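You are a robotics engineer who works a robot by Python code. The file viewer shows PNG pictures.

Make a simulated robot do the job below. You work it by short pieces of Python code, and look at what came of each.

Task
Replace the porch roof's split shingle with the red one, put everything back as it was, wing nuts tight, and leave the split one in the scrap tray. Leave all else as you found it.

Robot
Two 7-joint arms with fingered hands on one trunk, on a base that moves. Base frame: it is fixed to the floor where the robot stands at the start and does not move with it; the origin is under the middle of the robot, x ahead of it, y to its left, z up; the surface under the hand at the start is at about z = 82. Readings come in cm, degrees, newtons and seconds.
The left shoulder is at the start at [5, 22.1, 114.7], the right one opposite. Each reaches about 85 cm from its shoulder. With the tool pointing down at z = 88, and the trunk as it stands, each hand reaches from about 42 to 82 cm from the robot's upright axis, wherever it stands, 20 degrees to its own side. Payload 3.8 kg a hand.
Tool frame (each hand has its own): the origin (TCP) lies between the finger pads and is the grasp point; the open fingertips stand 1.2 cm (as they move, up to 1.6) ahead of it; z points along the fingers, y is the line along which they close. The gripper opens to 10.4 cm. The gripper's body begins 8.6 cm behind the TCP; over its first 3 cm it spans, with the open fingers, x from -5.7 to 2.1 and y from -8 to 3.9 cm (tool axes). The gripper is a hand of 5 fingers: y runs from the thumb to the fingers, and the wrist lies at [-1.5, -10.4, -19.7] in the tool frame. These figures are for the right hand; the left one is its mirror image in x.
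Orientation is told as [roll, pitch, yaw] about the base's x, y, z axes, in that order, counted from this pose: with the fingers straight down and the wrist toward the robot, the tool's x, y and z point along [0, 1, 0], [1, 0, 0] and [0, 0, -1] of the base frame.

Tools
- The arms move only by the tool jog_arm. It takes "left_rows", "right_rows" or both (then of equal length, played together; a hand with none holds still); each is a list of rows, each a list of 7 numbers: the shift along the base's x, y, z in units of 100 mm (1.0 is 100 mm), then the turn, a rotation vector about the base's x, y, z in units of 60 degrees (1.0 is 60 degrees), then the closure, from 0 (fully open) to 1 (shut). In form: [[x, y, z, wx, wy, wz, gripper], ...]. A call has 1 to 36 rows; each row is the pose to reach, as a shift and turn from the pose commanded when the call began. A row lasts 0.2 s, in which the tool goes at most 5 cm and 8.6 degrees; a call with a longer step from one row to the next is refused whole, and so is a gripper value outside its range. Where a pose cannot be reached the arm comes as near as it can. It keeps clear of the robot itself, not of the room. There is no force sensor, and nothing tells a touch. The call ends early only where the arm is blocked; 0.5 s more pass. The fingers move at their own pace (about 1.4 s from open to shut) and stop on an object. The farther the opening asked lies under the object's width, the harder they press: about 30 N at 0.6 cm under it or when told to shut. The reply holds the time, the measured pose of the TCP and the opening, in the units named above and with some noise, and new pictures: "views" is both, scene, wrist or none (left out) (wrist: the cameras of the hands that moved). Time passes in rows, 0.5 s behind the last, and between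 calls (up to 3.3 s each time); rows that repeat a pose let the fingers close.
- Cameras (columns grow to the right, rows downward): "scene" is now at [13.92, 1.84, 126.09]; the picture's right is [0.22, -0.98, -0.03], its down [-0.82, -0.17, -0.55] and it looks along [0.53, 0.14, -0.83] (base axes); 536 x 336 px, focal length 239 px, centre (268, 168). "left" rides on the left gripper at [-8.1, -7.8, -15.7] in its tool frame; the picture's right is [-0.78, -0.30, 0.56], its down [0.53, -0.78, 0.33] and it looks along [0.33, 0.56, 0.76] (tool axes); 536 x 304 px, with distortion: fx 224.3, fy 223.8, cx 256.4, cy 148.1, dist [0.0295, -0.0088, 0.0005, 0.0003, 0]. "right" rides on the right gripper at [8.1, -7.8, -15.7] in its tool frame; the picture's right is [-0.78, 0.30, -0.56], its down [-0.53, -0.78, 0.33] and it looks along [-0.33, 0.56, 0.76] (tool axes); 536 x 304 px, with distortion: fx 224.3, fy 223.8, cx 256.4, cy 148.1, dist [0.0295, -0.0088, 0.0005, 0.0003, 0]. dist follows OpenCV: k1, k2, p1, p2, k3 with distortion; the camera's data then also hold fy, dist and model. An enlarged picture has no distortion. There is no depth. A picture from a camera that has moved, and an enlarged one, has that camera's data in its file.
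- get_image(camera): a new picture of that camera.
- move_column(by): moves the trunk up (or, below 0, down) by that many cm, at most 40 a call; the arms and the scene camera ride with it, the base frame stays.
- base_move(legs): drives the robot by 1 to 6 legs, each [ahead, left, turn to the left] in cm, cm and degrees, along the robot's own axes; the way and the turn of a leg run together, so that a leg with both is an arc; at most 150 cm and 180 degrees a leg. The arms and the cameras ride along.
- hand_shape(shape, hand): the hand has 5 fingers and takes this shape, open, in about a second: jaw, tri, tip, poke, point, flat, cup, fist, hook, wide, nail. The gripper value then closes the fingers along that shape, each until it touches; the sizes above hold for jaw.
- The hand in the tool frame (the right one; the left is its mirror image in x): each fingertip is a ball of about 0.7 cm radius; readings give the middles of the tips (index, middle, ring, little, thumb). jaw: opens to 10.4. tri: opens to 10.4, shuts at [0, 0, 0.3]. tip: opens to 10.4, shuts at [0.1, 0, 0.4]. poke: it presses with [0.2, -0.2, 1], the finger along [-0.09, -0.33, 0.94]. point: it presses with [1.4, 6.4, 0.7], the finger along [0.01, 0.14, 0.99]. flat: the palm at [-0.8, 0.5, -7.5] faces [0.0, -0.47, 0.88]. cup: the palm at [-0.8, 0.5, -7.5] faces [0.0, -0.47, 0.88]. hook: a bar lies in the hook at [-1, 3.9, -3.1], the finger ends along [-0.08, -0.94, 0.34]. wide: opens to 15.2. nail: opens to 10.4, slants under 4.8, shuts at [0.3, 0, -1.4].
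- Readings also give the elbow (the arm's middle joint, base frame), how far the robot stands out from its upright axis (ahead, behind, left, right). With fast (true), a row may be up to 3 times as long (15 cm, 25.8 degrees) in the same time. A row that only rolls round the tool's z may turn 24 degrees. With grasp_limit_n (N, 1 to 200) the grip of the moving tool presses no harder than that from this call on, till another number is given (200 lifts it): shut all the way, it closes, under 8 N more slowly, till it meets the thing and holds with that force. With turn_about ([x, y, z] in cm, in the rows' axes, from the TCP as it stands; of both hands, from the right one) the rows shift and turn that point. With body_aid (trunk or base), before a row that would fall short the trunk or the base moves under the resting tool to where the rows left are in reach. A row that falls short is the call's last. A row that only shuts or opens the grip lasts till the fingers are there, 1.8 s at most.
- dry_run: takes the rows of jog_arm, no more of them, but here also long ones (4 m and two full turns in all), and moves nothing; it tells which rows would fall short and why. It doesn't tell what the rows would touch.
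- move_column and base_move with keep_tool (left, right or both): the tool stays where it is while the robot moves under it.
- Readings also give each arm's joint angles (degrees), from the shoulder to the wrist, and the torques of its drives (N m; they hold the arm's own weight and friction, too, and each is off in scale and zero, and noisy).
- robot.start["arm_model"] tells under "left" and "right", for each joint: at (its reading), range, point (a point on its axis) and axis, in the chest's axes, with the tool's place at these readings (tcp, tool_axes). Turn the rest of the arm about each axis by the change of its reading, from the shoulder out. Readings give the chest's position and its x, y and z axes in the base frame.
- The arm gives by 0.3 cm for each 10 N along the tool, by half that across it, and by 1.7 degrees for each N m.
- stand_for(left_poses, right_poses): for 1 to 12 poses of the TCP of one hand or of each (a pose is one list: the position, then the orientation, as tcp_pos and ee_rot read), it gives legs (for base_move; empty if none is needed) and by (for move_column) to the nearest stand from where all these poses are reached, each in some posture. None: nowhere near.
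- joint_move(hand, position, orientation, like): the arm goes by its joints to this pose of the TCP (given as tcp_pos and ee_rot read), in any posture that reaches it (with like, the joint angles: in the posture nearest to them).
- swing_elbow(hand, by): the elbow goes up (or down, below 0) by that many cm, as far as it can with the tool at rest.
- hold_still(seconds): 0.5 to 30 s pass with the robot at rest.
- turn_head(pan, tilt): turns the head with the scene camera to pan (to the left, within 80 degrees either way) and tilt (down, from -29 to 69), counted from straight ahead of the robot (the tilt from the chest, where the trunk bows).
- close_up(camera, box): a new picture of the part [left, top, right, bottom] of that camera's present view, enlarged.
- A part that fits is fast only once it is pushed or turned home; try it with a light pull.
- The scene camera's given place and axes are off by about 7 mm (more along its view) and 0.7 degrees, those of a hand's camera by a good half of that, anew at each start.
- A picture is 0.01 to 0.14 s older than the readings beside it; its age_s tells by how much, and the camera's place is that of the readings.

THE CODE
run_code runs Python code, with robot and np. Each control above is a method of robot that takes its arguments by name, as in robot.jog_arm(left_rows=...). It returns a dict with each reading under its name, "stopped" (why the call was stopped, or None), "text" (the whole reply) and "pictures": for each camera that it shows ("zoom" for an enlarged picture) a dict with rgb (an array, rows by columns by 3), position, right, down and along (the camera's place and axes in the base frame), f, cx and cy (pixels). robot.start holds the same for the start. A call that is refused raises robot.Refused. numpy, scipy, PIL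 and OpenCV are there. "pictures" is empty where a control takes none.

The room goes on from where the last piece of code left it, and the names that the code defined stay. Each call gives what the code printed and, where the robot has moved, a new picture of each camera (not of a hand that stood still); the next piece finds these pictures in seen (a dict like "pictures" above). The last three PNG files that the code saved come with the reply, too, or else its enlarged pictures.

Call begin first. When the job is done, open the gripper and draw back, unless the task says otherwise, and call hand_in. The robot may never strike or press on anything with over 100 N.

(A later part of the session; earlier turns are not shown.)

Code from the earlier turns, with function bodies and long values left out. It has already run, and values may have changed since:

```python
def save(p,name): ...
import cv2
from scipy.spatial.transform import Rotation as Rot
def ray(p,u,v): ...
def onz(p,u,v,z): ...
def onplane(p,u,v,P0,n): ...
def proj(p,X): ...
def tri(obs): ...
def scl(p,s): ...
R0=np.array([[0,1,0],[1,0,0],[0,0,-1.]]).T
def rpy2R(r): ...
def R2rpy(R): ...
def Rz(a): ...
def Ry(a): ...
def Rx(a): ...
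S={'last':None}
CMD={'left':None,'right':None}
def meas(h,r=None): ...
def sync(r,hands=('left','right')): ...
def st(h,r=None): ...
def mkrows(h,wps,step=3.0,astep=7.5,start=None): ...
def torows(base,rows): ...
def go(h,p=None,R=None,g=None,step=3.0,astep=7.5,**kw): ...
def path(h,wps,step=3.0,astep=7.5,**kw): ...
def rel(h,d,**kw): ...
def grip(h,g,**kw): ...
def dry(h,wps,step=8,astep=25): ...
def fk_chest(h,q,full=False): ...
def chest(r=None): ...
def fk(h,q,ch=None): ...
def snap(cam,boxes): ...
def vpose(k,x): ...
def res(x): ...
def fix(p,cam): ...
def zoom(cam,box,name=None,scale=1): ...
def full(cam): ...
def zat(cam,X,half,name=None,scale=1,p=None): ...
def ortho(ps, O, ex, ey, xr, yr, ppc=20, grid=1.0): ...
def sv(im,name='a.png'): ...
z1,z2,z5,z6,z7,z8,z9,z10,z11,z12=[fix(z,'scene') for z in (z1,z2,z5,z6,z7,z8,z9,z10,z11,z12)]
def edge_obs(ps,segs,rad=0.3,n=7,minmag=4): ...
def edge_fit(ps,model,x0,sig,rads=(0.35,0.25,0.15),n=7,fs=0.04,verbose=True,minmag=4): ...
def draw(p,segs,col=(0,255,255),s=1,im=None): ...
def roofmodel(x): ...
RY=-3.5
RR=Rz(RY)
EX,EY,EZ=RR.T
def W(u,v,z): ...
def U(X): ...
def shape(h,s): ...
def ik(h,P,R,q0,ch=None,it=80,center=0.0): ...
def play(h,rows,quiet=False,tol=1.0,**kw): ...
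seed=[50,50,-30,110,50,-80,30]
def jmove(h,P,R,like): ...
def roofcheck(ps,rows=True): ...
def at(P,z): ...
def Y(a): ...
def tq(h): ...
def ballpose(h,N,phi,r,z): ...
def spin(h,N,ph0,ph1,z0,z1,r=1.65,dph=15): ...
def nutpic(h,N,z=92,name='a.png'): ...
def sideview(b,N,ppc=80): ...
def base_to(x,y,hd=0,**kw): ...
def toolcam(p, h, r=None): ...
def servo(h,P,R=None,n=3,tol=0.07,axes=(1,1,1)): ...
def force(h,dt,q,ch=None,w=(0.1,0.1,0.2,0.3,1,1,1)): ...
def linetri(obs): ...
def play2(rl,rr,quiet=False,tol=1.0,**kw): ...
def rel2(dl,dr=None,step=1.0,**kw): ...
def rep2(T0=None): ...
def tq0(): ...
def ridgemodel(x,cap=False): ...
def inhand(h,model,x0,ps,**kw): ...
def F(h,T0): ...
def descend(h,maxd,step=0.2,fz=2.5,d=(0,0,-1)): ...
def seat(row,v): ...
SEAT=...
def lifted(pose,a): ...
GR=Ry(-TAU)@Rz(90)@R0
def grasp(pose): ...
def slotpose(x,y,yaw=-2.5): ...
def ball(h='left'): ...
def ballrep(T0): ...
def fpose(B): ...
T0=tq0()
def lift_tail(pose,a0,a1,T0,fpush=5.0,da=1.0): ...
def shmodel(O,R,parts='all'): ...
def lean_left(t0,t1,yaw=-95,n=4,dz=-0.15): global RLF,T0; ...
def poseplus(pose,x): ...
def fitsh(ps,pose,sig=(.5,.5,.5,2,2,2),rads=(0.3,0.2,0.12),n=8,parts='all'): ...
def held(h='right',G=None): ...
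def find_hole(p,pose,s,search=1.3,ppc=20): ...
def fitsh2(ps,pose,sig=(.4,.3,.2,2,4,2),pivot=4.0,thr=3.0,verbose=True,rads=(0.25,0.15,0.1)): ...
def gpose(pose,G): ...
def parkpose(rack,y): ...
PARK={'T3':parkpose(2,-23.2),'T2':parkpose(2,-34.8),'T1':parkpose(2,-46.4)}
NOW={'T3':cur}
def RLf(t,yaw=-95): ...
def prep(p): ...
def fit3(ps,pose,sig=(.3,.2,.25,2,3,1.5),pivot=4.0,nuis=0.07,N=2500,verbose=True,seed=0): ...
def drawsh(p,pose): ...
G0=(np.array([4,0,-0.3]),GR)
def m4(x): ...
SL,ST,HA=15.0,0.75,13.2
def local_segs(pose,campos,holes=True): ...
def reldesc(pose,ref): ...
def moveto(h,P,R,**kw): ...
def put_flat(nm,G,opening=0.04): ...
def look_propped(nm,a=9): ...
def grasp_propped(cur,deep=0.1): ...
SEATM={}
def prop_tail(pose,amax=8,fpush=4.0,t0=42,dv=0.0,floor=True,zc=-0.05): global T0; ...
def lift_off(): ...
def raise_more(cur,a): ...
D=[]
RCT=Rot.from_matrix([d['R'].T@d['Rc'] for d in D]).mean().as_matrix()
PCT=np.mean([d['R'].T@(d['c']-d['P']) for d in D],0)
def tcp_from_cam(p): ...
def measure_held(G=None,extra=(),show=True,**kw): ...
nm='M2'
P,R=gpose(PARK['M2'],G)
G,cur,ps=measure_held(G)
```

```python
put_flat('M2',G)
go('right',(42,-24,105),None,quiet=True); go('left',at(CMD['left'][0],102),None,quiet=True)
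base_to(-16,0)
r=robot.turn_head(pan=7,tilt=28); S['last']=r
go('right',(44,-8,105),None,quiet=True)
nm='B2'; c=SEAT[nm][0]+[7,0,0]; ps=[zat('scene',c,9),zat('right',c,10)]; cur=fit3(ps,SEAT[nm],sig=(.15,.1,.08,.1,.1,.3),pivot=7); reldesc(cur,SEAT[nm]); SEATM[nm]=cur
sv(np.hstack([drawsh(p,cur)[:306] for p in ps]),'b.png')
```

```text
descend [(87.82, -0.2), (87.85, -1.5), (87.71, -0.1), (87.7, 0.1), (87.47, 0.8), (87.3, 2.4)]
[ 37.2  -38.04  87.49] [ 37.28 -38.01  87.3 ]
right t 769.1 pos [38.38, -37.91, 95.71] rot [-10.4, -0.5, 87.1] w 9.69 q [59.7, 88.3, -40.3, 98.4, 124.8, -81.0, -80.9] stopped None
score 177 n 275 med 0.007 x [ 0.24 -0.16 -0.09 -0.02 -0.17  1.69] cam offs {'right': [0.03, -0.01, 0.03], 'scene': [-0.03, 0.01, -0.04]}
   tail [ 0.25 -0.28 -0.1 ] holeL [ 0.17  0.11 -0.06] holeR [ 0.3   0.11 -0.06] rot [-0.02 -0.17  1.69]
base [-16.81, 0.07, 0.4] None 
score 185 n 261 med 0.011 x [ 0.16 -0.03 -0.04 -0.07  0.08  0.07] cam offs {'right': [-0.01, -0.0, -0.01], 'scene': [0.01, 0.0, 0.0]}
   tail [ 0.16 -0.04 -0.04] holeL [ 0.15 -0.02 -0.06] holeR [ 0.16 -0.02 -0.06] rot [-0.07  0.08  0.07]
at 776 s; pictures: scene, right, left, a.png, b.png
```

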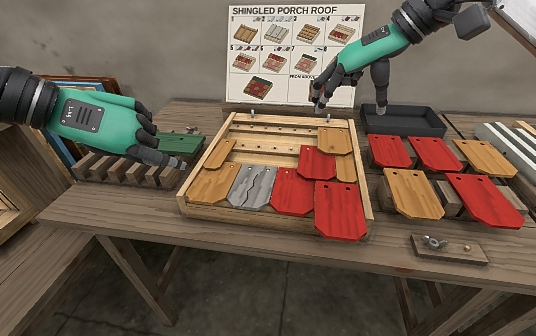

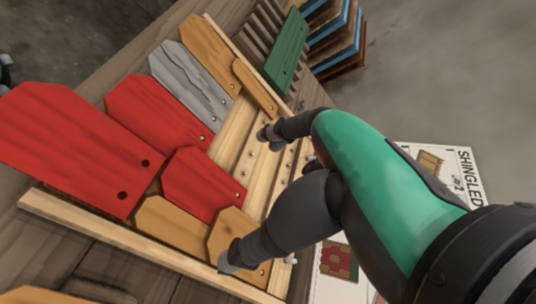

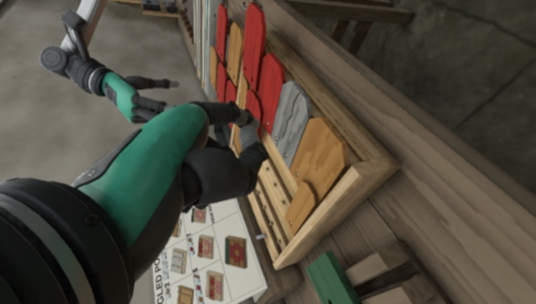

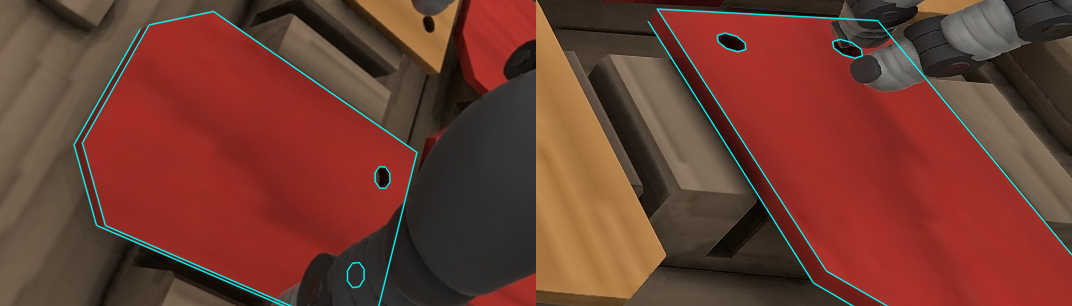

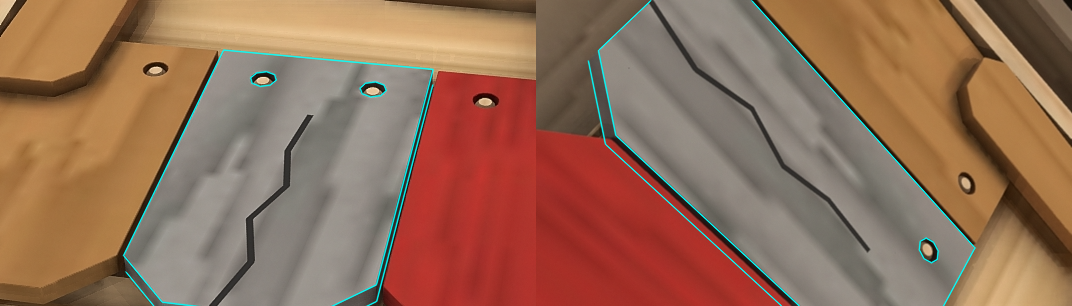

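```python
nm='B2'; prop_tail(SEATM[nm],8.8,fpush=3.5,floor=False,zc=-0.3); print(S['last']['left_elbow'])
P,R=grasp(lifted(SEAT[nm],8.3)); path('right',[(P+2.5*EX+[0,0,13],R),(P+2.5*EX+[0,0,8],R)],step=2.5); ballrep(T0)
cur=look_propped(nm,8.3)
```

```text
ball [-39.89   4.36  89.09] F [ 0.48 -0.15 -0.17] [-1.32, 6.19, -0.06]
   ball [-39.49   4.39  89.17] F [-4.42 -0.96 -1.5 ] [-1.44, 6.35, -0.16]
2.0   ball [-39.28   4.4   89.31] F [-5.14 -1.16 -2.23] [-1.38, 6.32, 0.01]
3.9   ball [-39.3    4.22  90.04] F [-5.32 -1.4  -1.07] [-1.4, 6.22, -0.11]
5.9   ball [-39.21   4.2   90.59] F [-4.74 -1.2  -1.  ] [-1.41, 6.3, 0.02]
7.8   ball [-38.99   4.28  91.07] F [-4.56 -0.94 -0.86] [-1.36, 6.27, 0.12]
[-1.11, 48.1, 100.24]
right t 799.5 pos [38.6, 10.13, 98.75] rot [2.6, 0.0, 86.8] w 9.69 q [91.9, 7.8, -61.5, 65.6, 91.9, -80.6, -31.4] stopped None
   ball [-39.07   4.14  91.34] F [-3.9  -0.92 -0.51] [-1.42, 6.2, -0.01]
score 192 n 277 med 0.01 x [ 0.2  -0.12  0.05  0.05  0.49  0.15] cam offs {'right': [0.04, -0.04, 0.06], 'scene': [-0.03, 0.04, -0.06]}
   tail [ 0.66 -0.16  2.26] holeL [ 0.24 -0.12  0.28] holeR [ 0.25 -0.12  0.27] rot [0.06 8.79 0.15]
at 800 s; pictures: scene, right, left, a.png
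```

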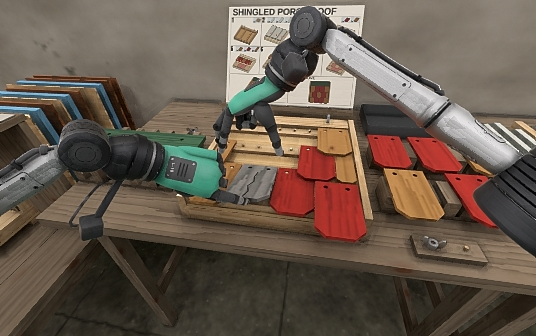

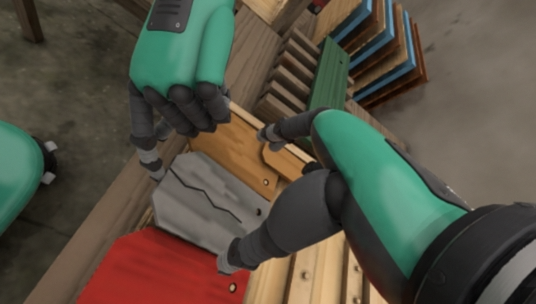

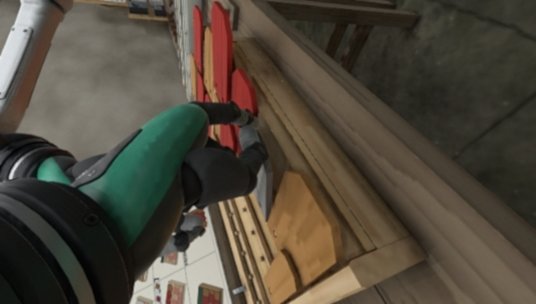

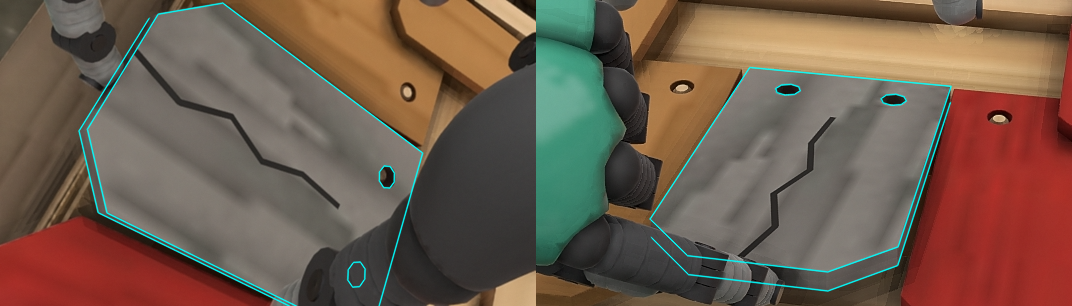

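```python
grasp_propped(cur,deep=0.1)
G,cur,ps=measure_held(G0,show=False)
go('left',(30,36,104),None,quiet=True)
go('right',at(CMD['right'][0],102),None,quiet=True); go('right',(40,-5,102),None)
ty1=zat('scene',(80,-33,85),16)
base_to(4,-6)
r=robot.turn_head(pan=-20,tilt=25); S['last']=r
ty2=zat('scene',(80,-33,85),16)
sv(np.hstack([ty1['rgb'],ty2['rgb']]))
```

```text
at [-34.57   4.18  90.56] want [-34.49   4.35  90.71] [-0.31 -0.8   0.54]
   tq [20.83, -0.64, 5.13, 2.08, 0.2, 0.59, 0.05] tips [[0.79, 4.98, 0.37], [-0.87, 5.02, 0.5], [-2.55, -0.53, -6.47], [-3.61, -0.61, -7.02], [-0.03, -4.81, 0.26]]
8.38
[ 1.65  0.26 -0.79] [ 1.29  0.48 -0.98] [ 1.33  0.76 -0.95] score 140 n 252 med 0.01 x [ 0.08  0.13 -0.18 -0.27  2.76  0.13] cam offs {'right': [-0.0, 0.04, 0.01], 'scene': [0.0, -0.04, -0.02]}
grip point [ 3.86 -0.05 -0.25] rot dev [ 0.26 -2.71 -0.12]
right t 818.1 pos [40.42, -5.13, 101.96] rot [0.6, -0.2, 86.6] w 8.38 q [90.4, 27.3, -54.4, 75.3, 97.6, -89.2, -39.3] stopped None
base [4.04, -6.06, 0.2] None
at 822 s; pictures: scene, right, left, a.png
```

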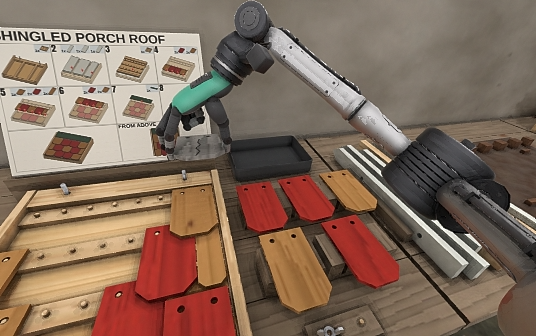

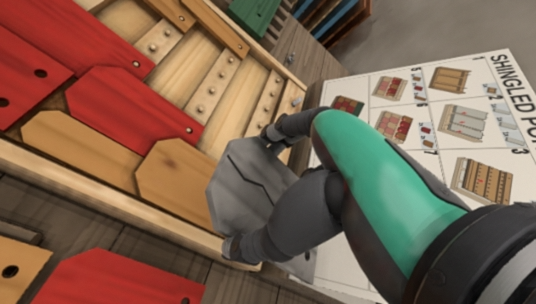

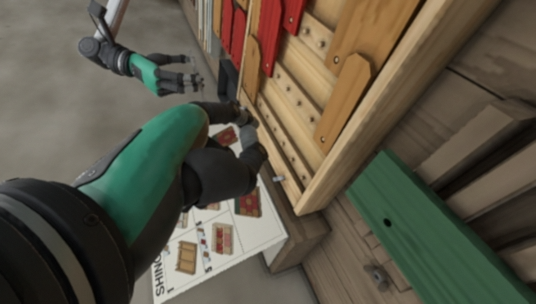

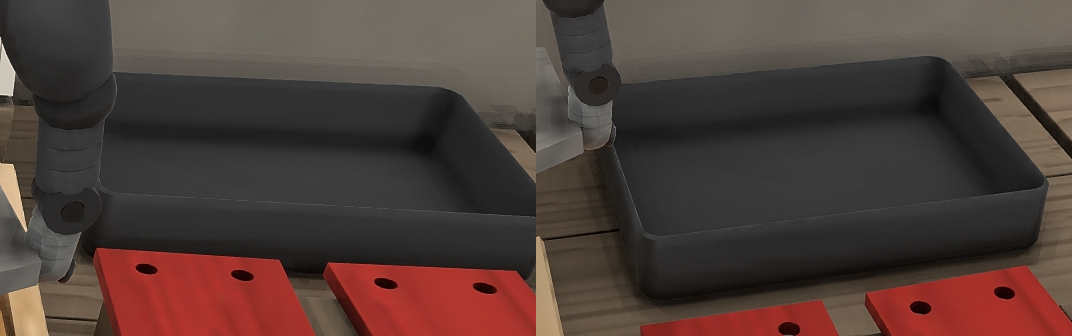

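```python
print('BR',tri([(ty1,452,90),(ty2,404,58)]),'FL',tri([(ty1,103,192),(ty2,111,237),(z11,163,193)]),'FR',tri([(ty2,511,186),(z11,578,187)]))
print('BL',onz(z11,112,147,85.8), 'wall foot',onz(ty2,480,72,82))
for yaw in (-90,-75):
    pose=(np.array([78.5,-25.5,83.3]),Rz(yaw-2.5)); P,R=gpose(pose,G); q,e=ik('right',P,R,seed,center=1); print(P,R2rpy(R),q.round(0),e)
```

```text
BR (array([ 87.86, -45.56,  86.84]), [0.05, 0.05]) FL (array([ 73.18, -21.8 ,  86.68]), [0.04, 0.07, 0.06]) FR (array([ 72.19, -45.05,  86.64]), [0.01, 0.01])
BL [ 92.71 -23.29  85.8 ] wall foot [ 93.   -54.77  82.  ]
[ 78.28 -29.36  83.05] [-12.71  -0.26  -2.62] [ 79.  21. -58.  51.  32. -65.  26.] 3.870144917405462e-14
[ 79.28 -29.28  83.05] [-12.71  -0.26  12.38] [ 78.  21. -54.  48.  40. -59.   6.] 5.390181402025275e-14
at 822 s; pictures: none, as the robot has not moved
```

```python
Rt=Rz(-92.5)@Ry(3); Ot=np.array([80.1,-33.6,83.3])-Rt@np.array([7.5,0,0]); P,R=gpose((Ot,Rt),G)
path('right',[((60,-28,102),None),((64,-30,100),R),(at(P,96),None)],step=2); print(S['last']['right_elbow'])
moveto('right',at(P,89.5),R,step=1.5)
a=zat('right',(80,-33,85),16); b=zat('scene',(80,-33,86),15); sv(np.hstack([a['rgb'],b['rgb'][:306]]))
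```

```text
right t 828.2 pos [80.34, -29.97, 95.98] rot [-9.6, -0.2, -2.5] w 8.3 q [95.4, 18.9, -62.7, 41.2, 45.9, -70.5, 18.9] stopped None
[38.35, -35.29, 109.19]
right t 829.7 pos [80.03, -30.08, 89.31] rot [-9.6, -0.3, -2.5] w 8.27 q [89.7, 20.8, -66.1, 43.9, 45.5, -64.8, 23.0] stopped None
at 830 s; pictures: scene, right, a.png
```

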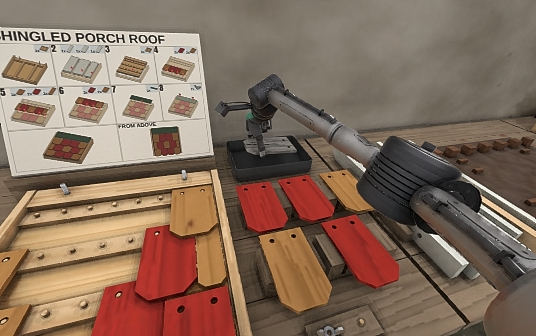

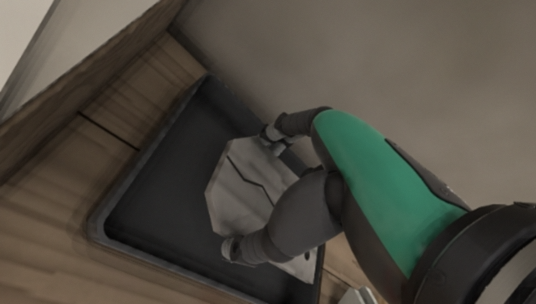

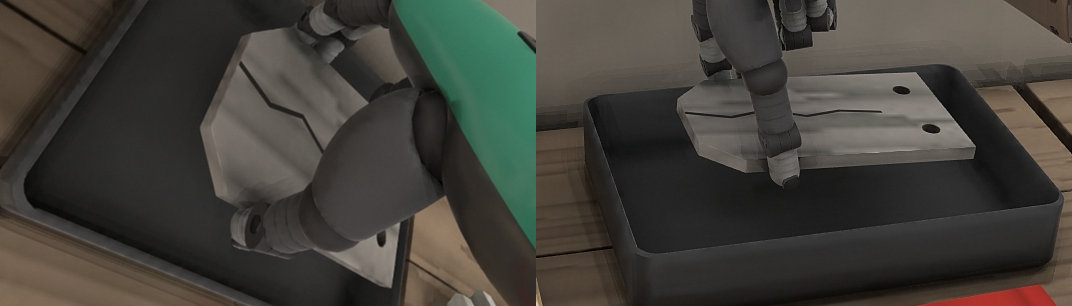

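```python
pw=fix(seen['right'],'right'); print('rim from wrist',onz(pw,207,73,86.7),onz(pw,88,228,86.7))
rel('right',(0,0,-0.5),quiet=True); T1=tq0()
for i in range(5):
    rel('right',(0,0,-0.9),step=0.5,quiet=True); f=F('right',T1); print(meas('right')[0],f)
    if np.linalg.norm(f)>4.5: raise RuntimeError('touch')
descend('right',1.5,step=0.2,fz=2.2)
grip('right',0.08); tq('right'); T1=tq0()
for i in range(3): rel('right',(0,0,2),step=0.7,quiet=True); print(F('right',T1))
rel('right',(0,0,6),step=1.5,quiet=True)
a=zat('right',(80,-33,84),16); b=zat('scene',(80,-33,85),15); sv(np.hstack([a['rgb'],b['rgb'][:306]]))
```

```text
rim from wrist [ 89.41 -22.63  86.7 ] [ 73.57 -21.49  86.7 ]
[ 80.07 -30.06  88.09] [-0.59  0.41  0.86]
[ 80.11 -30.    87.04] [-0.01  0.41 -0.16]
[ 80.16 -30.02  86.22] [-0.06  0.52  0.33]
[ 80.14 -29.88  85.29] [-0.17  0.48  0.37]
[ 80.08 -30.04  84.46] [-0.12  0.4   0.08]
descend [(84.35, -0.2), (83.96, -0.0), (83.74, 0.2), (83.66, 0.3), (83.63, 3.3)]
right t 838.2 pos [80.16, -29.9, 83.42] rot [-9.6, -0.5, -2.6] w 9.63 q [84.9, 18.9, -66.4, 40.1, 43.1, -58.6, 24.0] stopped None
   tq [24.06, -0.2, 2.98, 1.6, -0.35, 0.5, 0.02] tips [[0.87, 5.62, 0.41], [-0.89, 5.44, 0.4], [-2.47, -0.79, -5.62], [-3.69, -0.75, -6.14], [0.03, -5.68, 0.34]]
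[ 0.23  0.22 -1.06]
[ 1.01  0.14 -2.68]
[ 0.99  0.1  -2.33]
at 842 s; pictures: scene, right, a.png
```

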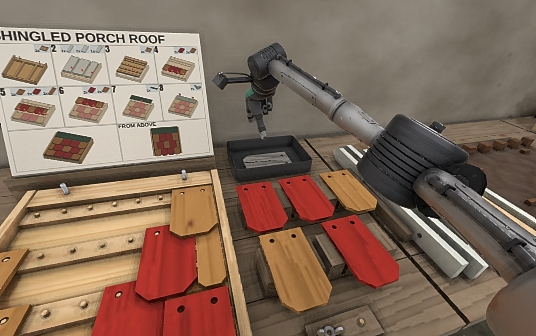

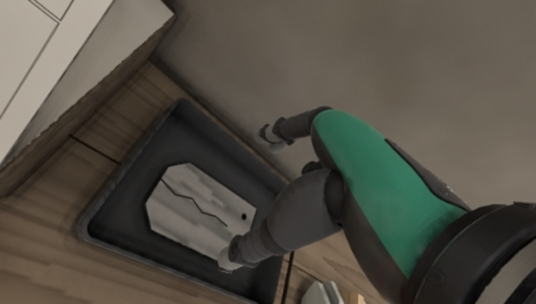

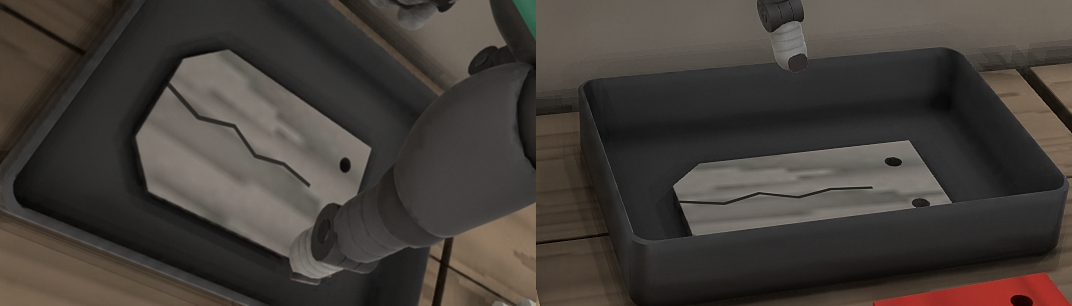

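```python
P,R=grasp(NOW['RED'])
path('right',[((70,-30,104),None),((56,-24,106),R)],quiet=True)
base_to(-14,0)
r=robot.turn_head(pan=0,tilt=32); S['last']=r
def hover_flat(nm):
    P,R=grasp(NOW[nm]); path('right',[(at(CMD['right'][0],max(99,CMD['right'][0][2])),None,0.0),(at(P,99),R),(P+[0.5,0,6],None)],step=2.5,quiet=True)
    c=NOW[nm][0]+[7,0,0]; ps=[zat('right',c,11),zat('scene',c,10)]
    cur=fit3(ps,NOW[nm],sig=(.2,.2,.06,.1,.1,.7)); reldesc(cur,NOW[nm]); NOW[nm]=cur
    sv(np.hstack([drawsh(p,cur)[:306] for p in ps])); return cur
def pick_flat(nm,deep=0.15,opening=0.0):
    P,R=grasp(NOW[nm]); P=P-[0,0,deep]
    if opening: grip('right',opening,quiet=True)
    moveto('right',P+[0,0,3],R,step=1,quiet=True); e=[meas('right')[0]-CMD['right'][0]]
    for i in range(2): rel('right',(0,0,-0.6),quiet=True); e.append(meas('right')[0]-CMD['right'][0])
    e=np.mean(e,0); T1=tq0()
    for dz in (1.2,0.6,0.2,0):
        go('right',P+[0,0,dz]-e,step=0.4,quiet=True); f=F('right',T1)
        if np.linalg.norm(f)>3.5: print('touch',f,dz); raise RuntimeError
    print('at',meas('right')[0],'want',P)
    grip('right',1.0,grasp_limit_n=16,quiet=True); r=robot.hold_still(seconds=1.0); S['last']=r; tq('right'); print(r['right_grip_width'])
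    assert 7.8<r['right_grip_width']<9.7
    rel('right',(0,0,1.2),step=0.3,quiet=True); rel('right',(0,0,3),step=1,quiet=True)
cur=hover_flat('RED')
```

```text
base [-14.51, -0.07, -0.4] None 
score 144 n 219 med 0.007 x [ 0.03  0.02 -0.02  0.01  0.04 -0.03] cam offs {'right': [-0.0, -0.01, 0.0], 'scene': [0.0, 0.01, -0.0]}
   tail [ 0.03  0.02 -0.02] holeL [ 0.03  0.02 -0.03] holeR [ 0.03  0.02 -0.03] rot [ 0.01  0.04 -0.03]
at 852 s; pictures: scene, right, left, a.png
```

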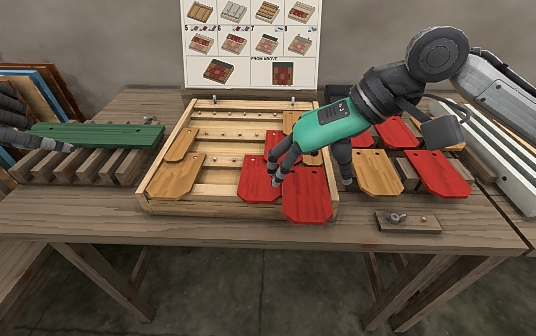

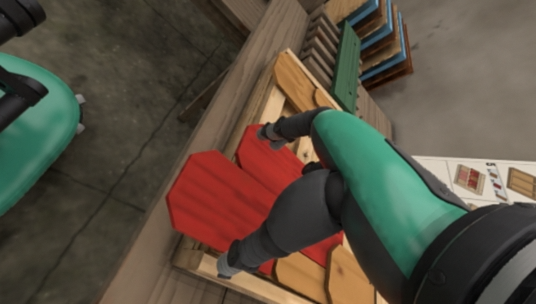

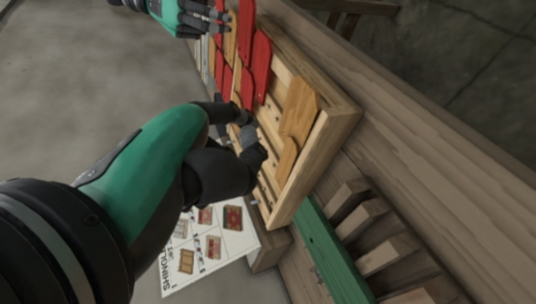

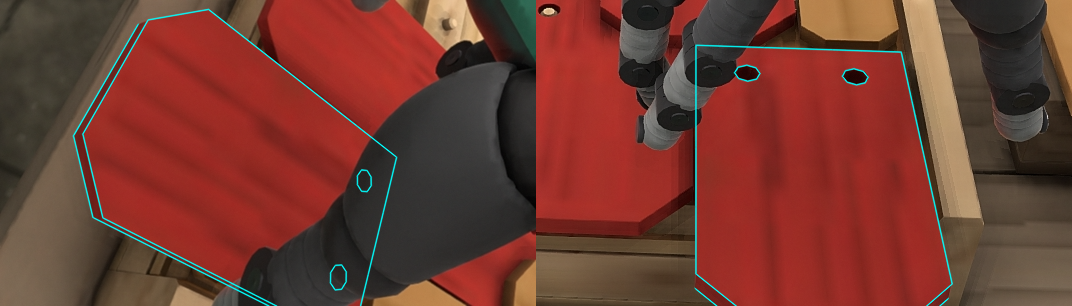

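```python
pick_flat('RED',deep=0.1,opening=0.06)
G,cur,ps=measure_held(G0,show=False)
SEATM['RED']=SEATM['B2']
tgt=lifted(SEATM['RED'],8.0); P,R=gpose(tgt,G)
path('right',[(at(P,95),R),(P+[0,0,1.6],None)],step=1.5)
def left_watch(X):
    # left camera looks at X from the left side, hand clear of the right one
    Rl=Rz(RY)@Rz(-55)@Ry(-25)@R0; go('left',np.array(X)+RR@np.array([3,17,9]),Rl,quiet=True); print('left elbow',S['last']['left_elbow'])
HX=lambda nm:SEATM[nm][0]+SEATM[nm][1]@np.array([HA,0,0])
left_watch(HX('RED'))
G,cur,ps=measure_held(G,extra=('left',)); reldesc(cur,tgt); sv(drawsh(ps[3],cur),'b.png')
```

```text
at [29.53 -6.98 90.21] want [29.47 -7.13 90.23]
   tq [15.01, 1.61, 5.24, 1.03, 0.1, 0.69, 0.08] tips [[0.98, 4.95, 0.5], [-0.9, 4.93, 0.41], [-2.5, -0.59, -6.38], [-3.68, -0.65, -6.96], [0.07, -4.78, 0.27]]
8.19
score 126 n 219 med 0.01 x [-0.04  0.14 -0.07 -0.05  1.7  -0.26] cam offs {'right': [-0.01, -0.0, -0.01], 'scene': [0.01, 0.0, 0.0]}
grip point [ 3.92 -0.05 -0.27] rot dev [ 0.12 -1.64  0.14]
right t 865.5 pos [36.06, 10.26, 91.98] rot [0.6, 0.0, 86.6] w 8.19 q [81.1, 13.3, -62.5, 83.2, 83.0, -75.4, -24.8] stopped None
left elbow [9.64, 43.35, 100.69]
score 195 n 314 med 0.014 x [-0.17 -0.01  0.02  0.04  0.66  0.06] cam offs {'left': [0.01, 0.0, -0.01], 'right': [-0.03, 0.02, 0.01], 'scene': [0.02, -0.02, -0.01]}
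grip point [ 4.24 -0.07 -0.19] rot dev [ 0.23 -2.29  0.04]
   tail [ 0.03 -0.08  1.65] holeL [-0.   -0.09  1.53] holeR [-0.   -0.09  1.53] rot [-0.02  0.53 -0.04]
at 868 s; pictures: scene, right, left, a.png, b.png
```

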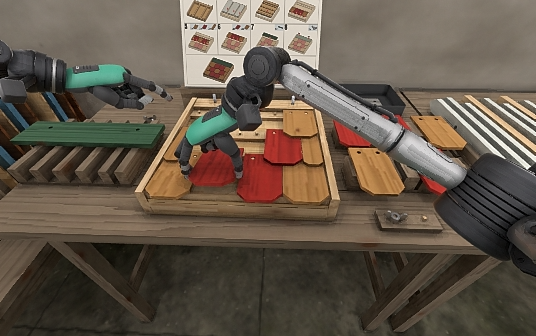

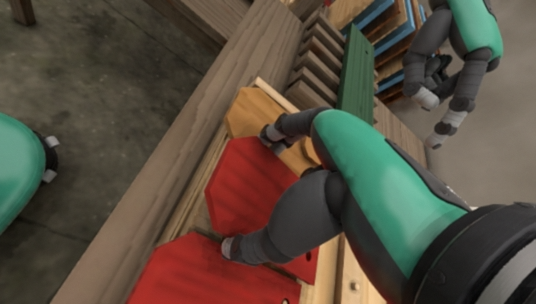

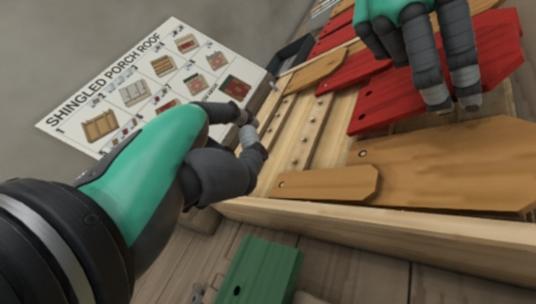

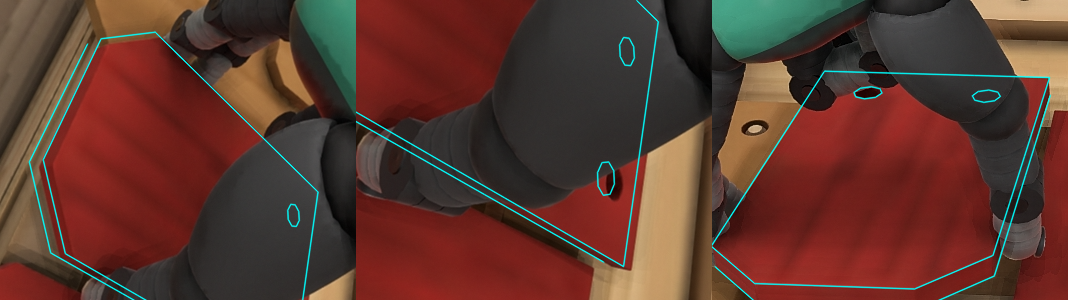

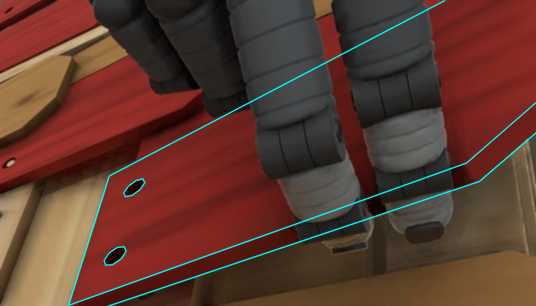

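```python
SOFF=RR@np.array([0.16,-0.02,-0.06])
def seatm(row,v): O,R=seat(row,v); return O+SOFF,R
def circ(C,R,r,n=8): k=[C+R@np.array([r*np.cos(t),r*np.sin(t),0]) for t in np.arange(n+1)*2*np.pi/n]; return [(k[i],k[i+1]) for i in range(n)]
def pegC(row,v): O,R=seatm(row,v); return O+R@np.array([HA,0,-0.1]),R
def pegsegs():
    sg=[]
    for row in range(3):
        for v in np.arange(-15.75,16,4.5): C,R=pegC(row,v); sg+=circ(C,R,0.275)
    return sg
S['offs']={}
pl=zat('left',HX('RED')+[3,2,0],9); pr=zat('right',HX('RED')+[2,-6,0],7); pc=zat('scene',HX('RED')+[2,0,0],9)
ims=[]
for p in (pl,pr,pc):
    q=scl(p,1.5); im=draw(q,pegsegs(),(0,255,0)); ims.append(im)
sv(ims[0],'a.png'); sv(ims[1],'b.png'); sv(ims[2],'c.png')
```

```text
at 868 s; pictures: a.png, b.png, c.png
```

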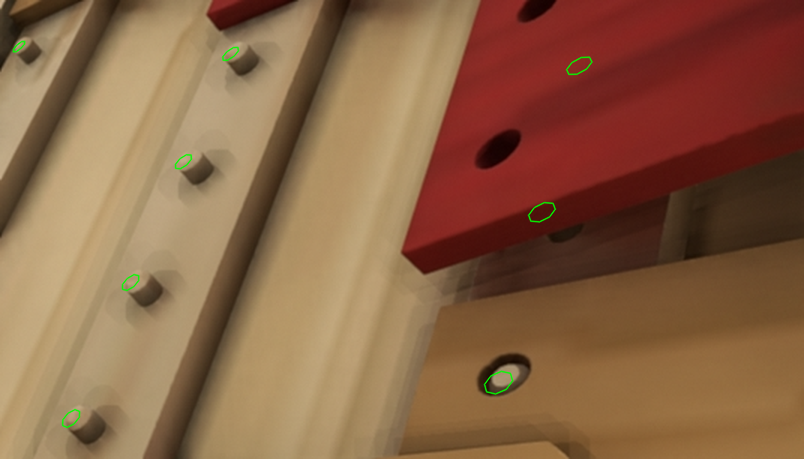

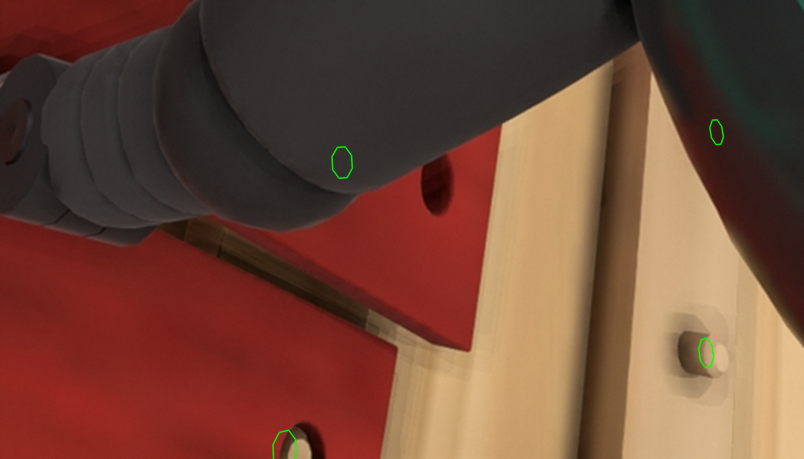

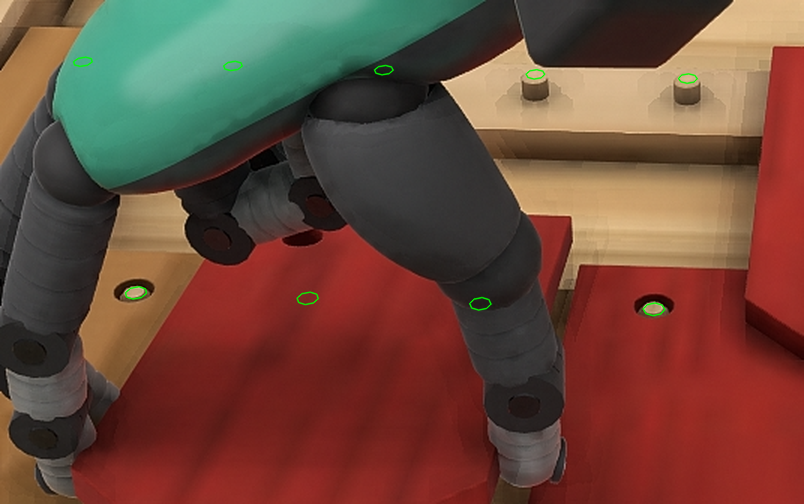

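```python
POS={'T1':(0,13.5),'T2':(0,4.5),'T3':(0,-4.5),'T4':(0,-13.5),'M2':(1,9),'M3':(1,0),'M4':(1,-9),'B1':(2,13.5),'RED':(2,4.5),'B3':(2,-4.5),'B4':(2,-13.5)}
PRESENT={'T4','M4','B1','B3','B4'}
def static_segs(campos):
    sg=[]
    for nm in PRESENT:
        O,R=seatm(*POS[nm]); sg+=[(O+R@A,O+R@B) for A,B in local_segs((O,R),campos)]
    for row in (0,1):   # half shingles: holes and pegs only
        pass
    for v in (15.75,-15.75): O,R=seatm(1,v); sg+=circ(O+R@np.array([HA,0,0]),R,0.53)
    sg+=pegsegs()
    # drop what is covered by a seated shingle of a higher row
    out=[]
    for A,B in sg:
        m=(A+B)/2; cov=False
        for nm in PRESENT:
            O,R=seatm(*POS[nm]); l=R.T@(m-O)
            if 0.3<l[0]<SL and abs(l[1])<4.45 and l[2]<-0.5 and l[2]>-2 and not(abs(l[2]+ST)<0.01 and (abs(abs(l[1])-4.4)<0.05 or l[0]<2.01)) : cov=cov or (l[0]>2 or abs(l[1])<2.4+l[0]-0.1)
        if not cov: out.append((A,B))
    return out
def register(ps,sig=0.15,verbose=True):
    sg=static_segs(ps[0]['position']); rng=np.random.default_rng(0); data=[]
    for p in ps:
        prep(p); pts=[];ts=[]
        for A,B in sg:
            L=np.linalg.norm(B-A); n=max(1,int(L/0.5))
            for s in (np.arange(n)+.5)/n: pts.append(A+(B-A)*s); ts.append((B-A)/L)
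        pts=np.array(pts);ts=np.array(ts); a=proj(p,pts); H,Wd=p['rgb'].shape[:2]
        ok=(a[:,0]>5)&(a[:,0]<Wd-5)&(a[:,1]>5)&(a[:,1]<H-5)&((pts-p['position'])@p['along']>5); pts,ts,a=pts[ok],ts[ok],a[ok]
        if len(pts)<5: continue
        t=proj(p,pts+0.1*ts)-a; t/=np.linalg.norm(t,axis=1)[:,None]; data.append((p,pts,np.stack([-t[:,1],t[:,0]],1),t))
    def score(Xs):
        tot=np.zeros(len(Xs))
        for p,pts,nr,tg in data:
            uv=proj(p,(pts[None]+Xs[:,None]).reshape(-1,3)).reshape(len(Xs),-1,2).astype(np.float32)
            gx=cv2.remap(p['gx'],uv[...,0],uv[...,1],cv2.INTER_LINEAR); gy=cv2.remap(p['gy'],uv[...,0],uv[...,1],cv2.INTER_LINEAR)
            gn=np.linalg.norm(gx*nr[None,:,0,None]+gy*nr[None,:,1,None],axis=2); gt=np.linalg.norm(gx*tg[None,:,0,None]+gy*tg[None,:,1,None],axis=2)
            g=np.maximum(gn-1.5*gt,0); tot+=(g/(g+0.04)).sum(1)
        return tot-1.0*((Xs/sig)**2).sum(1)
    Xs=rng.normal(size=(1200,3))*sig; el=Xs[np.argsort(-score(Xs))[:20]]
    for k in (0.3,0.15,0.08):
        Xs=np.vstack([el,np.repeat(el,15,0)+rng.normal(size=(300,3))*sig*k]); sc=score(Xs); el=Xs[np.argsort(-sc)[:20]]
    x=edge_fit(ps,lambda x:[(A+x,B+x) for A,B in sg],el[0],[0.05]*3,rads=(0.09,),n=3,verbose=False)
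    if verbose: print('reg',ps[0]['cam'],x@RR,'score',round(sc.max()))
    out=[]
    for p in ps: q=dict(p); q['position']=np.array(p['position'])-x; out.append(q)
    return out
def measure_vs_seat(nm,G,tgt,show=True,cams=('right','left','scene'),**kw):
    X=HX(nm); ps=[]; P0=None
    if 'right' in cams:
        a=[zoom('right',[120,120,400,279]),zoom('right',[200,191,400,304])]; ps+=register(a)
    if 'left' in cams: ps+=register([zat('left',X+[-3,0,0],13),zat('left',X+[0.5,0,0.5],7)])
    if 'scene' in cams: ps+=register([zat('scene',X+[-4,0,0],13)])
    cur=fit3(ps,held(G=G),nuis=0.05,**kw); reldesc(cur,tgt)
    P,R=tcp_from_cam(ps[0]); G=(cur[1].T@(P-cur[0]-S['offs']['right']),cur[1].T@R); print('grip point',G[0],'rot dev',np.degrees(Rot.from_matrix(G[1]@GR.T).as_rotvec()))
    if show:
        ims=[draw(p,pegsegs(),(0,255,0),im=drawsh(p,cur))[:300] for p in (ps[1],ps[3])]; sv(np.hstack(ims))
    return G,cur,ps
G,cur,ps=measure_vs_seat('RED',G,tgt)
```

```text
reg right [ 0.14 -0.05  0.16] score 60
reg left [-0.19  0.01  0.15] score 247
reg scene [-0.01 -0.04  0.05] score 131
score 318 n 524 med 0.014 x [ 0.34  0.01 -0.    0.21 -0.12 -0.  ] cam offs {'left': [0.01, -0.01, -0.0], 'right': [0.01, -0.01, 0.02], 'scene': [-0.01, 0.02, -0.02]}
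   tail [ 0.19 -0.04  1.49] holeL [ 0.17 -0.04  1.4 ] holeR [ 0.17 -0.04  1.4 ] rot [ 0.04  0.4  -0.01]
grip point [ 3.91 -0.04 -0.28] rot dev [ 0.17 -2.16  0.01]
at 868 s; pictures: a.png
```

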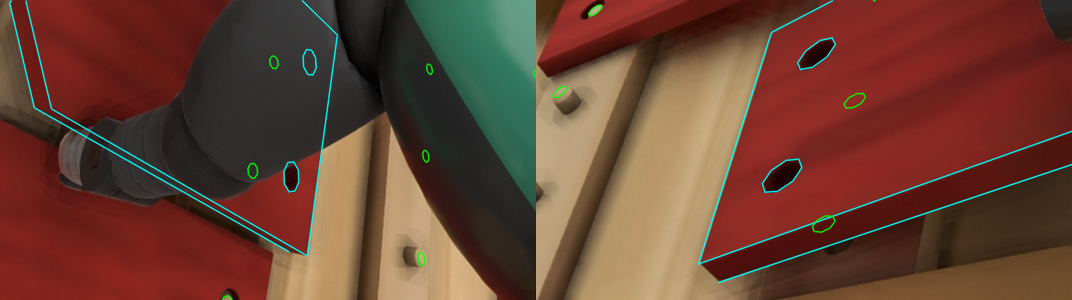

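```python
def correct(cur,tgt,dz=0.0,step=0.4):
    O,R=cur; Ot,Rt=tgt; dR=Rt@R.T; Pc,Rc=CMD['right']; Pm=meas('right')[0]
    Pn=Ot+[0,0,dz]+dR@(Pm-O); go('right',Pc+(Pn-Pm),dR@Rc,step=step,astep=1.5,quiet=True)
    return Ot+[0,0,dz],Rt
correct(cur,tgt,0.6)
G,cur,ps=measure_vs_seat('RED',G,tgt,sig=(.15,.15,.15,.5,1,.5))
```

```text
reg right [0.07 0.07 0.11] score 57
reg left [-0.19  0.    0.13] score 265
reg scene [-0.01 -0.03  0.07] score 139
score 314 n 519 med 0.013 x [-0.2   0.04 -0.09  0.   -0.77 -0.44] cam offs {'left': [0.02, -0.01, 0.0], 'right': [-0.0, -0.0, 0.02], 'scene': [-0.01, 0.01, -0.02]}
   tail [-0.04  0.01  0.53] holeL [-0.01 -0.08  0.59] holeR [-0.04 -0.08  0.6 ] rot [-0.01 -0.29 -0.39]
grip point [ 3.95 -0.03 -0.26] rot dev [ 0.21 -1.47  0.46]
at 869 s; pictures: scene, right, a.png
```

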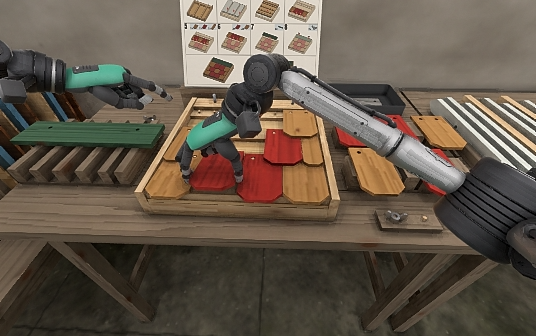

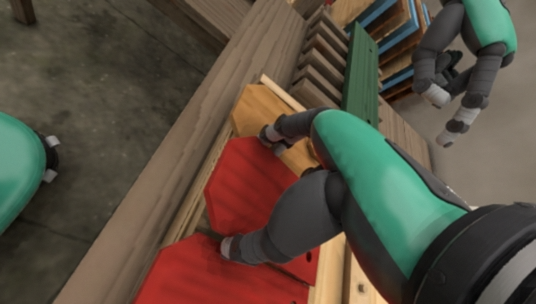

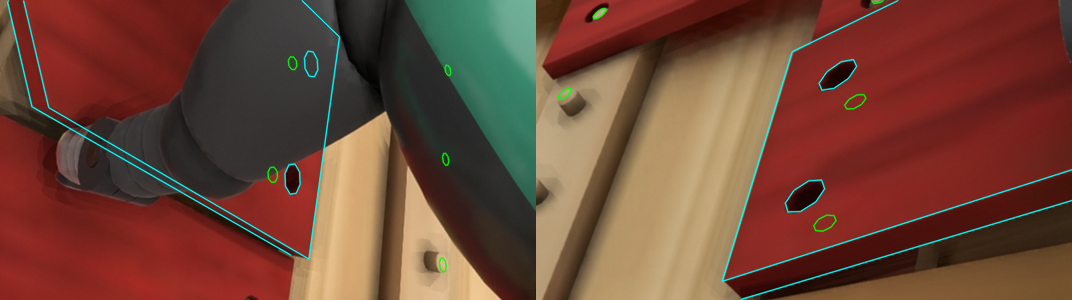

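```python
cur=correct(cur,tgt,0.55); T1=tq0()
for i in range(4): rel('right',(-0.01,0,-0.15),quiet=True); print(F('right',T1)@RR,end=' ')
G,cur,ps=measure_vs_seat('RED',G,tgt,sig=(.15,.15,.15,.5,1.5,.5))
```

```text
[ 0.15  0.06 -0.16] [-0.17  0.05 -0.35] [-0.67  0.46 -0.53] [-0.85  0.15 -0.26] reg right [-0.13 -0.08 -0.04] score 56
reg left [-0.19  0.01  0.14] score 264
reg scene [-0.03 -0.04  0.08] score 131
score 319 n 525 med 0.013 x [-0.03  0.01 -0.04 -0.01 -1.59  0.25] cam offs {'left': [0.01, -0.02, 0.01], 'right': [0.01, 0.01, 0.02], 'scene': [-0.02, 0.01, -0.03]}
   tail [-0.    0.01 -0.11] holeL [0.09 0.08 0.28] holeR [0.12 0.08 0.29] rot [-0.26 -1.8   0.32]
grip point [ 3.96 -0.   -0.28] rot dev [0.27 0.14 0.12]
at 872 s; pictures: scene, right, a.png
```

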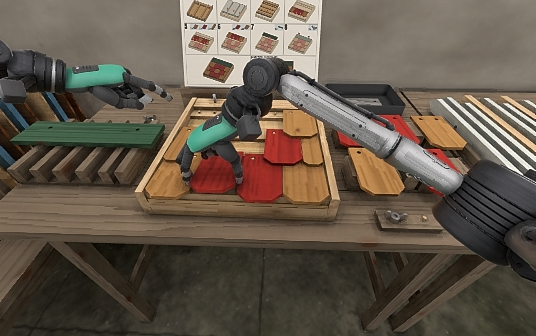

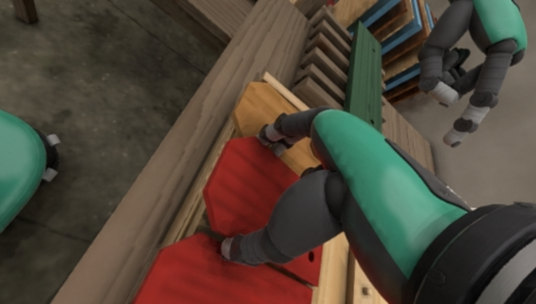

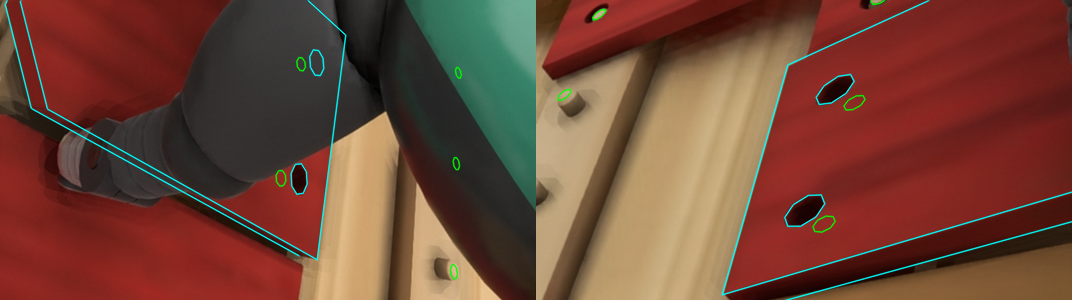

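```python
correct(cur,tgt,-0.05,step=0.1)
G,cur,ps=measure_vs_seat('RED',G,tgt,sig=(.15,.15,.15,.5,1.5,.5))
```

```text
reg right [ 0.14 -0.08  0.16] score 55
reg left [-0.19  0.01  0.14] score 264
reg scene [ 0.01 -0.03  0.03] score 124
score 319 n 536 med 0.014 x [-0.02  0.16 -0.16 -0.09 -2.27  0.36] cam offs {'left': [0.02, -0.01, -0.0], 'right': [0.0, 0.0, 0.02], 'scene': [-0.02, 0.01, -0.02]}
   tail [-0.05 -0.03 -0.2 ] holeL [0.07 0.03 0.32] holeR [0.09 0.03 0.3 ] rot [ 0.2  -2.29  0.28]
grip point [ 3.96  0.01 -0.32] rot dev [ 0.33  2.15 -0.28]
at 872 s; pictures: scene, a.png
```

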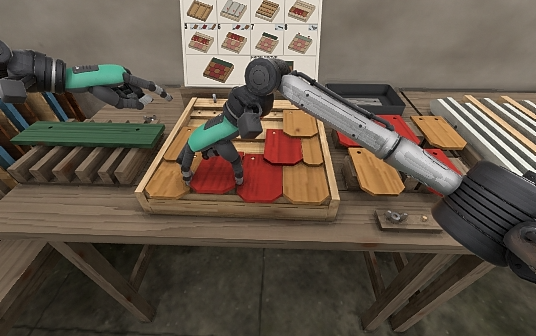

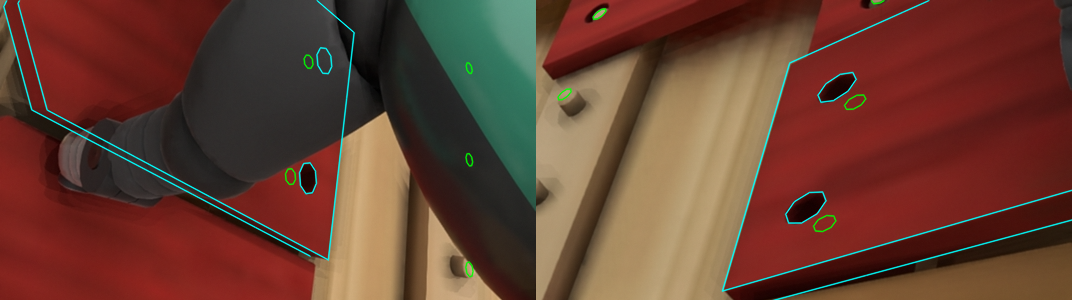

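```python
rel('right',-0.12*EX-0.02*EY,quiet=True)
G,cur,ps=measure_vs_seat('RED',G,tgt,sig=(.15,.15,.15,.5,1.5,.5))
a=zat('left',HX('RED')+[0,1,0.5],3.5,'b.png')
```

```text
reg right [ 0.08 -0.1   0.23] score 58
reg left [-0.17 -0.03  0.11] score 274
reg scene [-0.05 -0.04  0.11] score 129
score 302 n 519 med 0.016 x [ 0.04 -0.04 -0.12 -0.15  1.73 -0.13] cam offs {'left': [0.02, -0.01, 0.01], 'right': [-0.01, 0.0, 0.01], 'scene': [-0.01, 0.0, -0.02]}
   tail [-0.08 -0.09 -0.09] holeL [-0.07 -0.04 -0.02] holeR [-0.06 -0.04 -0.03] rot [ 0.09 -0.3   0.19]
grip point [ 3.92  0.02 -0.34] rot dev [ 0.42  0.23 -0.2 ]
at 873 s; pictures: scene, a.png, b.png
```

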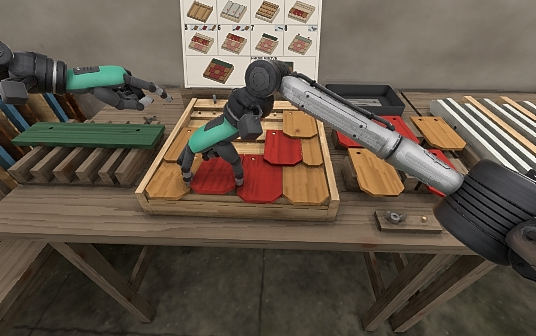

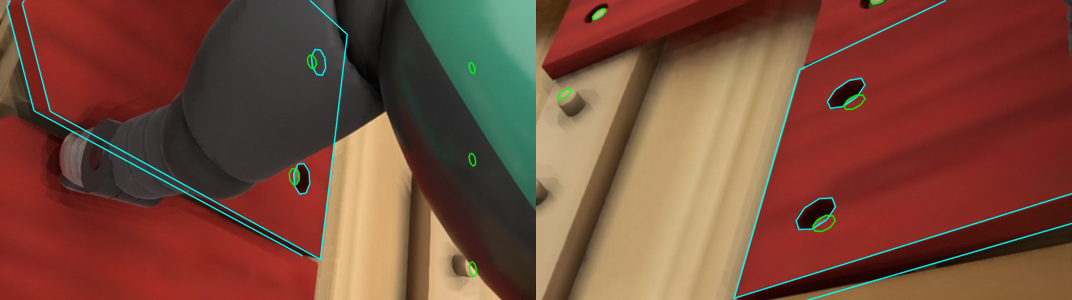

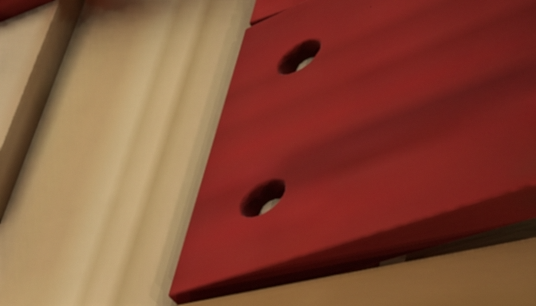

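```python
def release_and_check(nm):
    grip('right',0.03,quiet=True); rel('right',(0,0,1.5),step=0.5,quiet=True); rel('right',-3*EY+[0,0,7],step=1.5,quiet=True)
    return check_seat(nm)
def check_seat(nm,cams=('left','scene','right')):
    X=HX(nm); ps=[]
    for c in cams: ps+=register([zat(c,X+[-5,0,0],12)])
    cur=fit3(ps,SEATM[nm],sig=(.2,.2,.2,1.5,1.5,1),pivot=13,nuis=0.05); reldesc(cur,SEATM[nm])
    a=zat('scene',X+[-6,0,0],11); b=zat('left',X+[-2,0,0],8)
    sv(np.hstack([a['rgb'][:306],b['rgb']])); return cur
cur=release_and_check('RED')
```

```text
reg left [-0.17 -0.02  0.14] score 217
reg scene [-0.07 -0.02  0.09] score 163
reg right [ 0.09  0.11 -0.08] score 75
score 273 n 383 med 0.018 x [ 0.09 -0.07 -0.04  0.21  0.13  0.09] cam offs {'left': [0.01, 0.0, -0.01], 'right': [-0.02, -0.05, 0.01], 'scene': [0.01, 0.05, 0.0]}
   tail [ 0.09 -0.09 -0.02] holeL [ 0.08 -0.06 -0.04] holeR [ 0.09 -0.06 -0.06] rot [0.21 0.13 0.09]
at 881 s; pictures: scene, right, a.png
```

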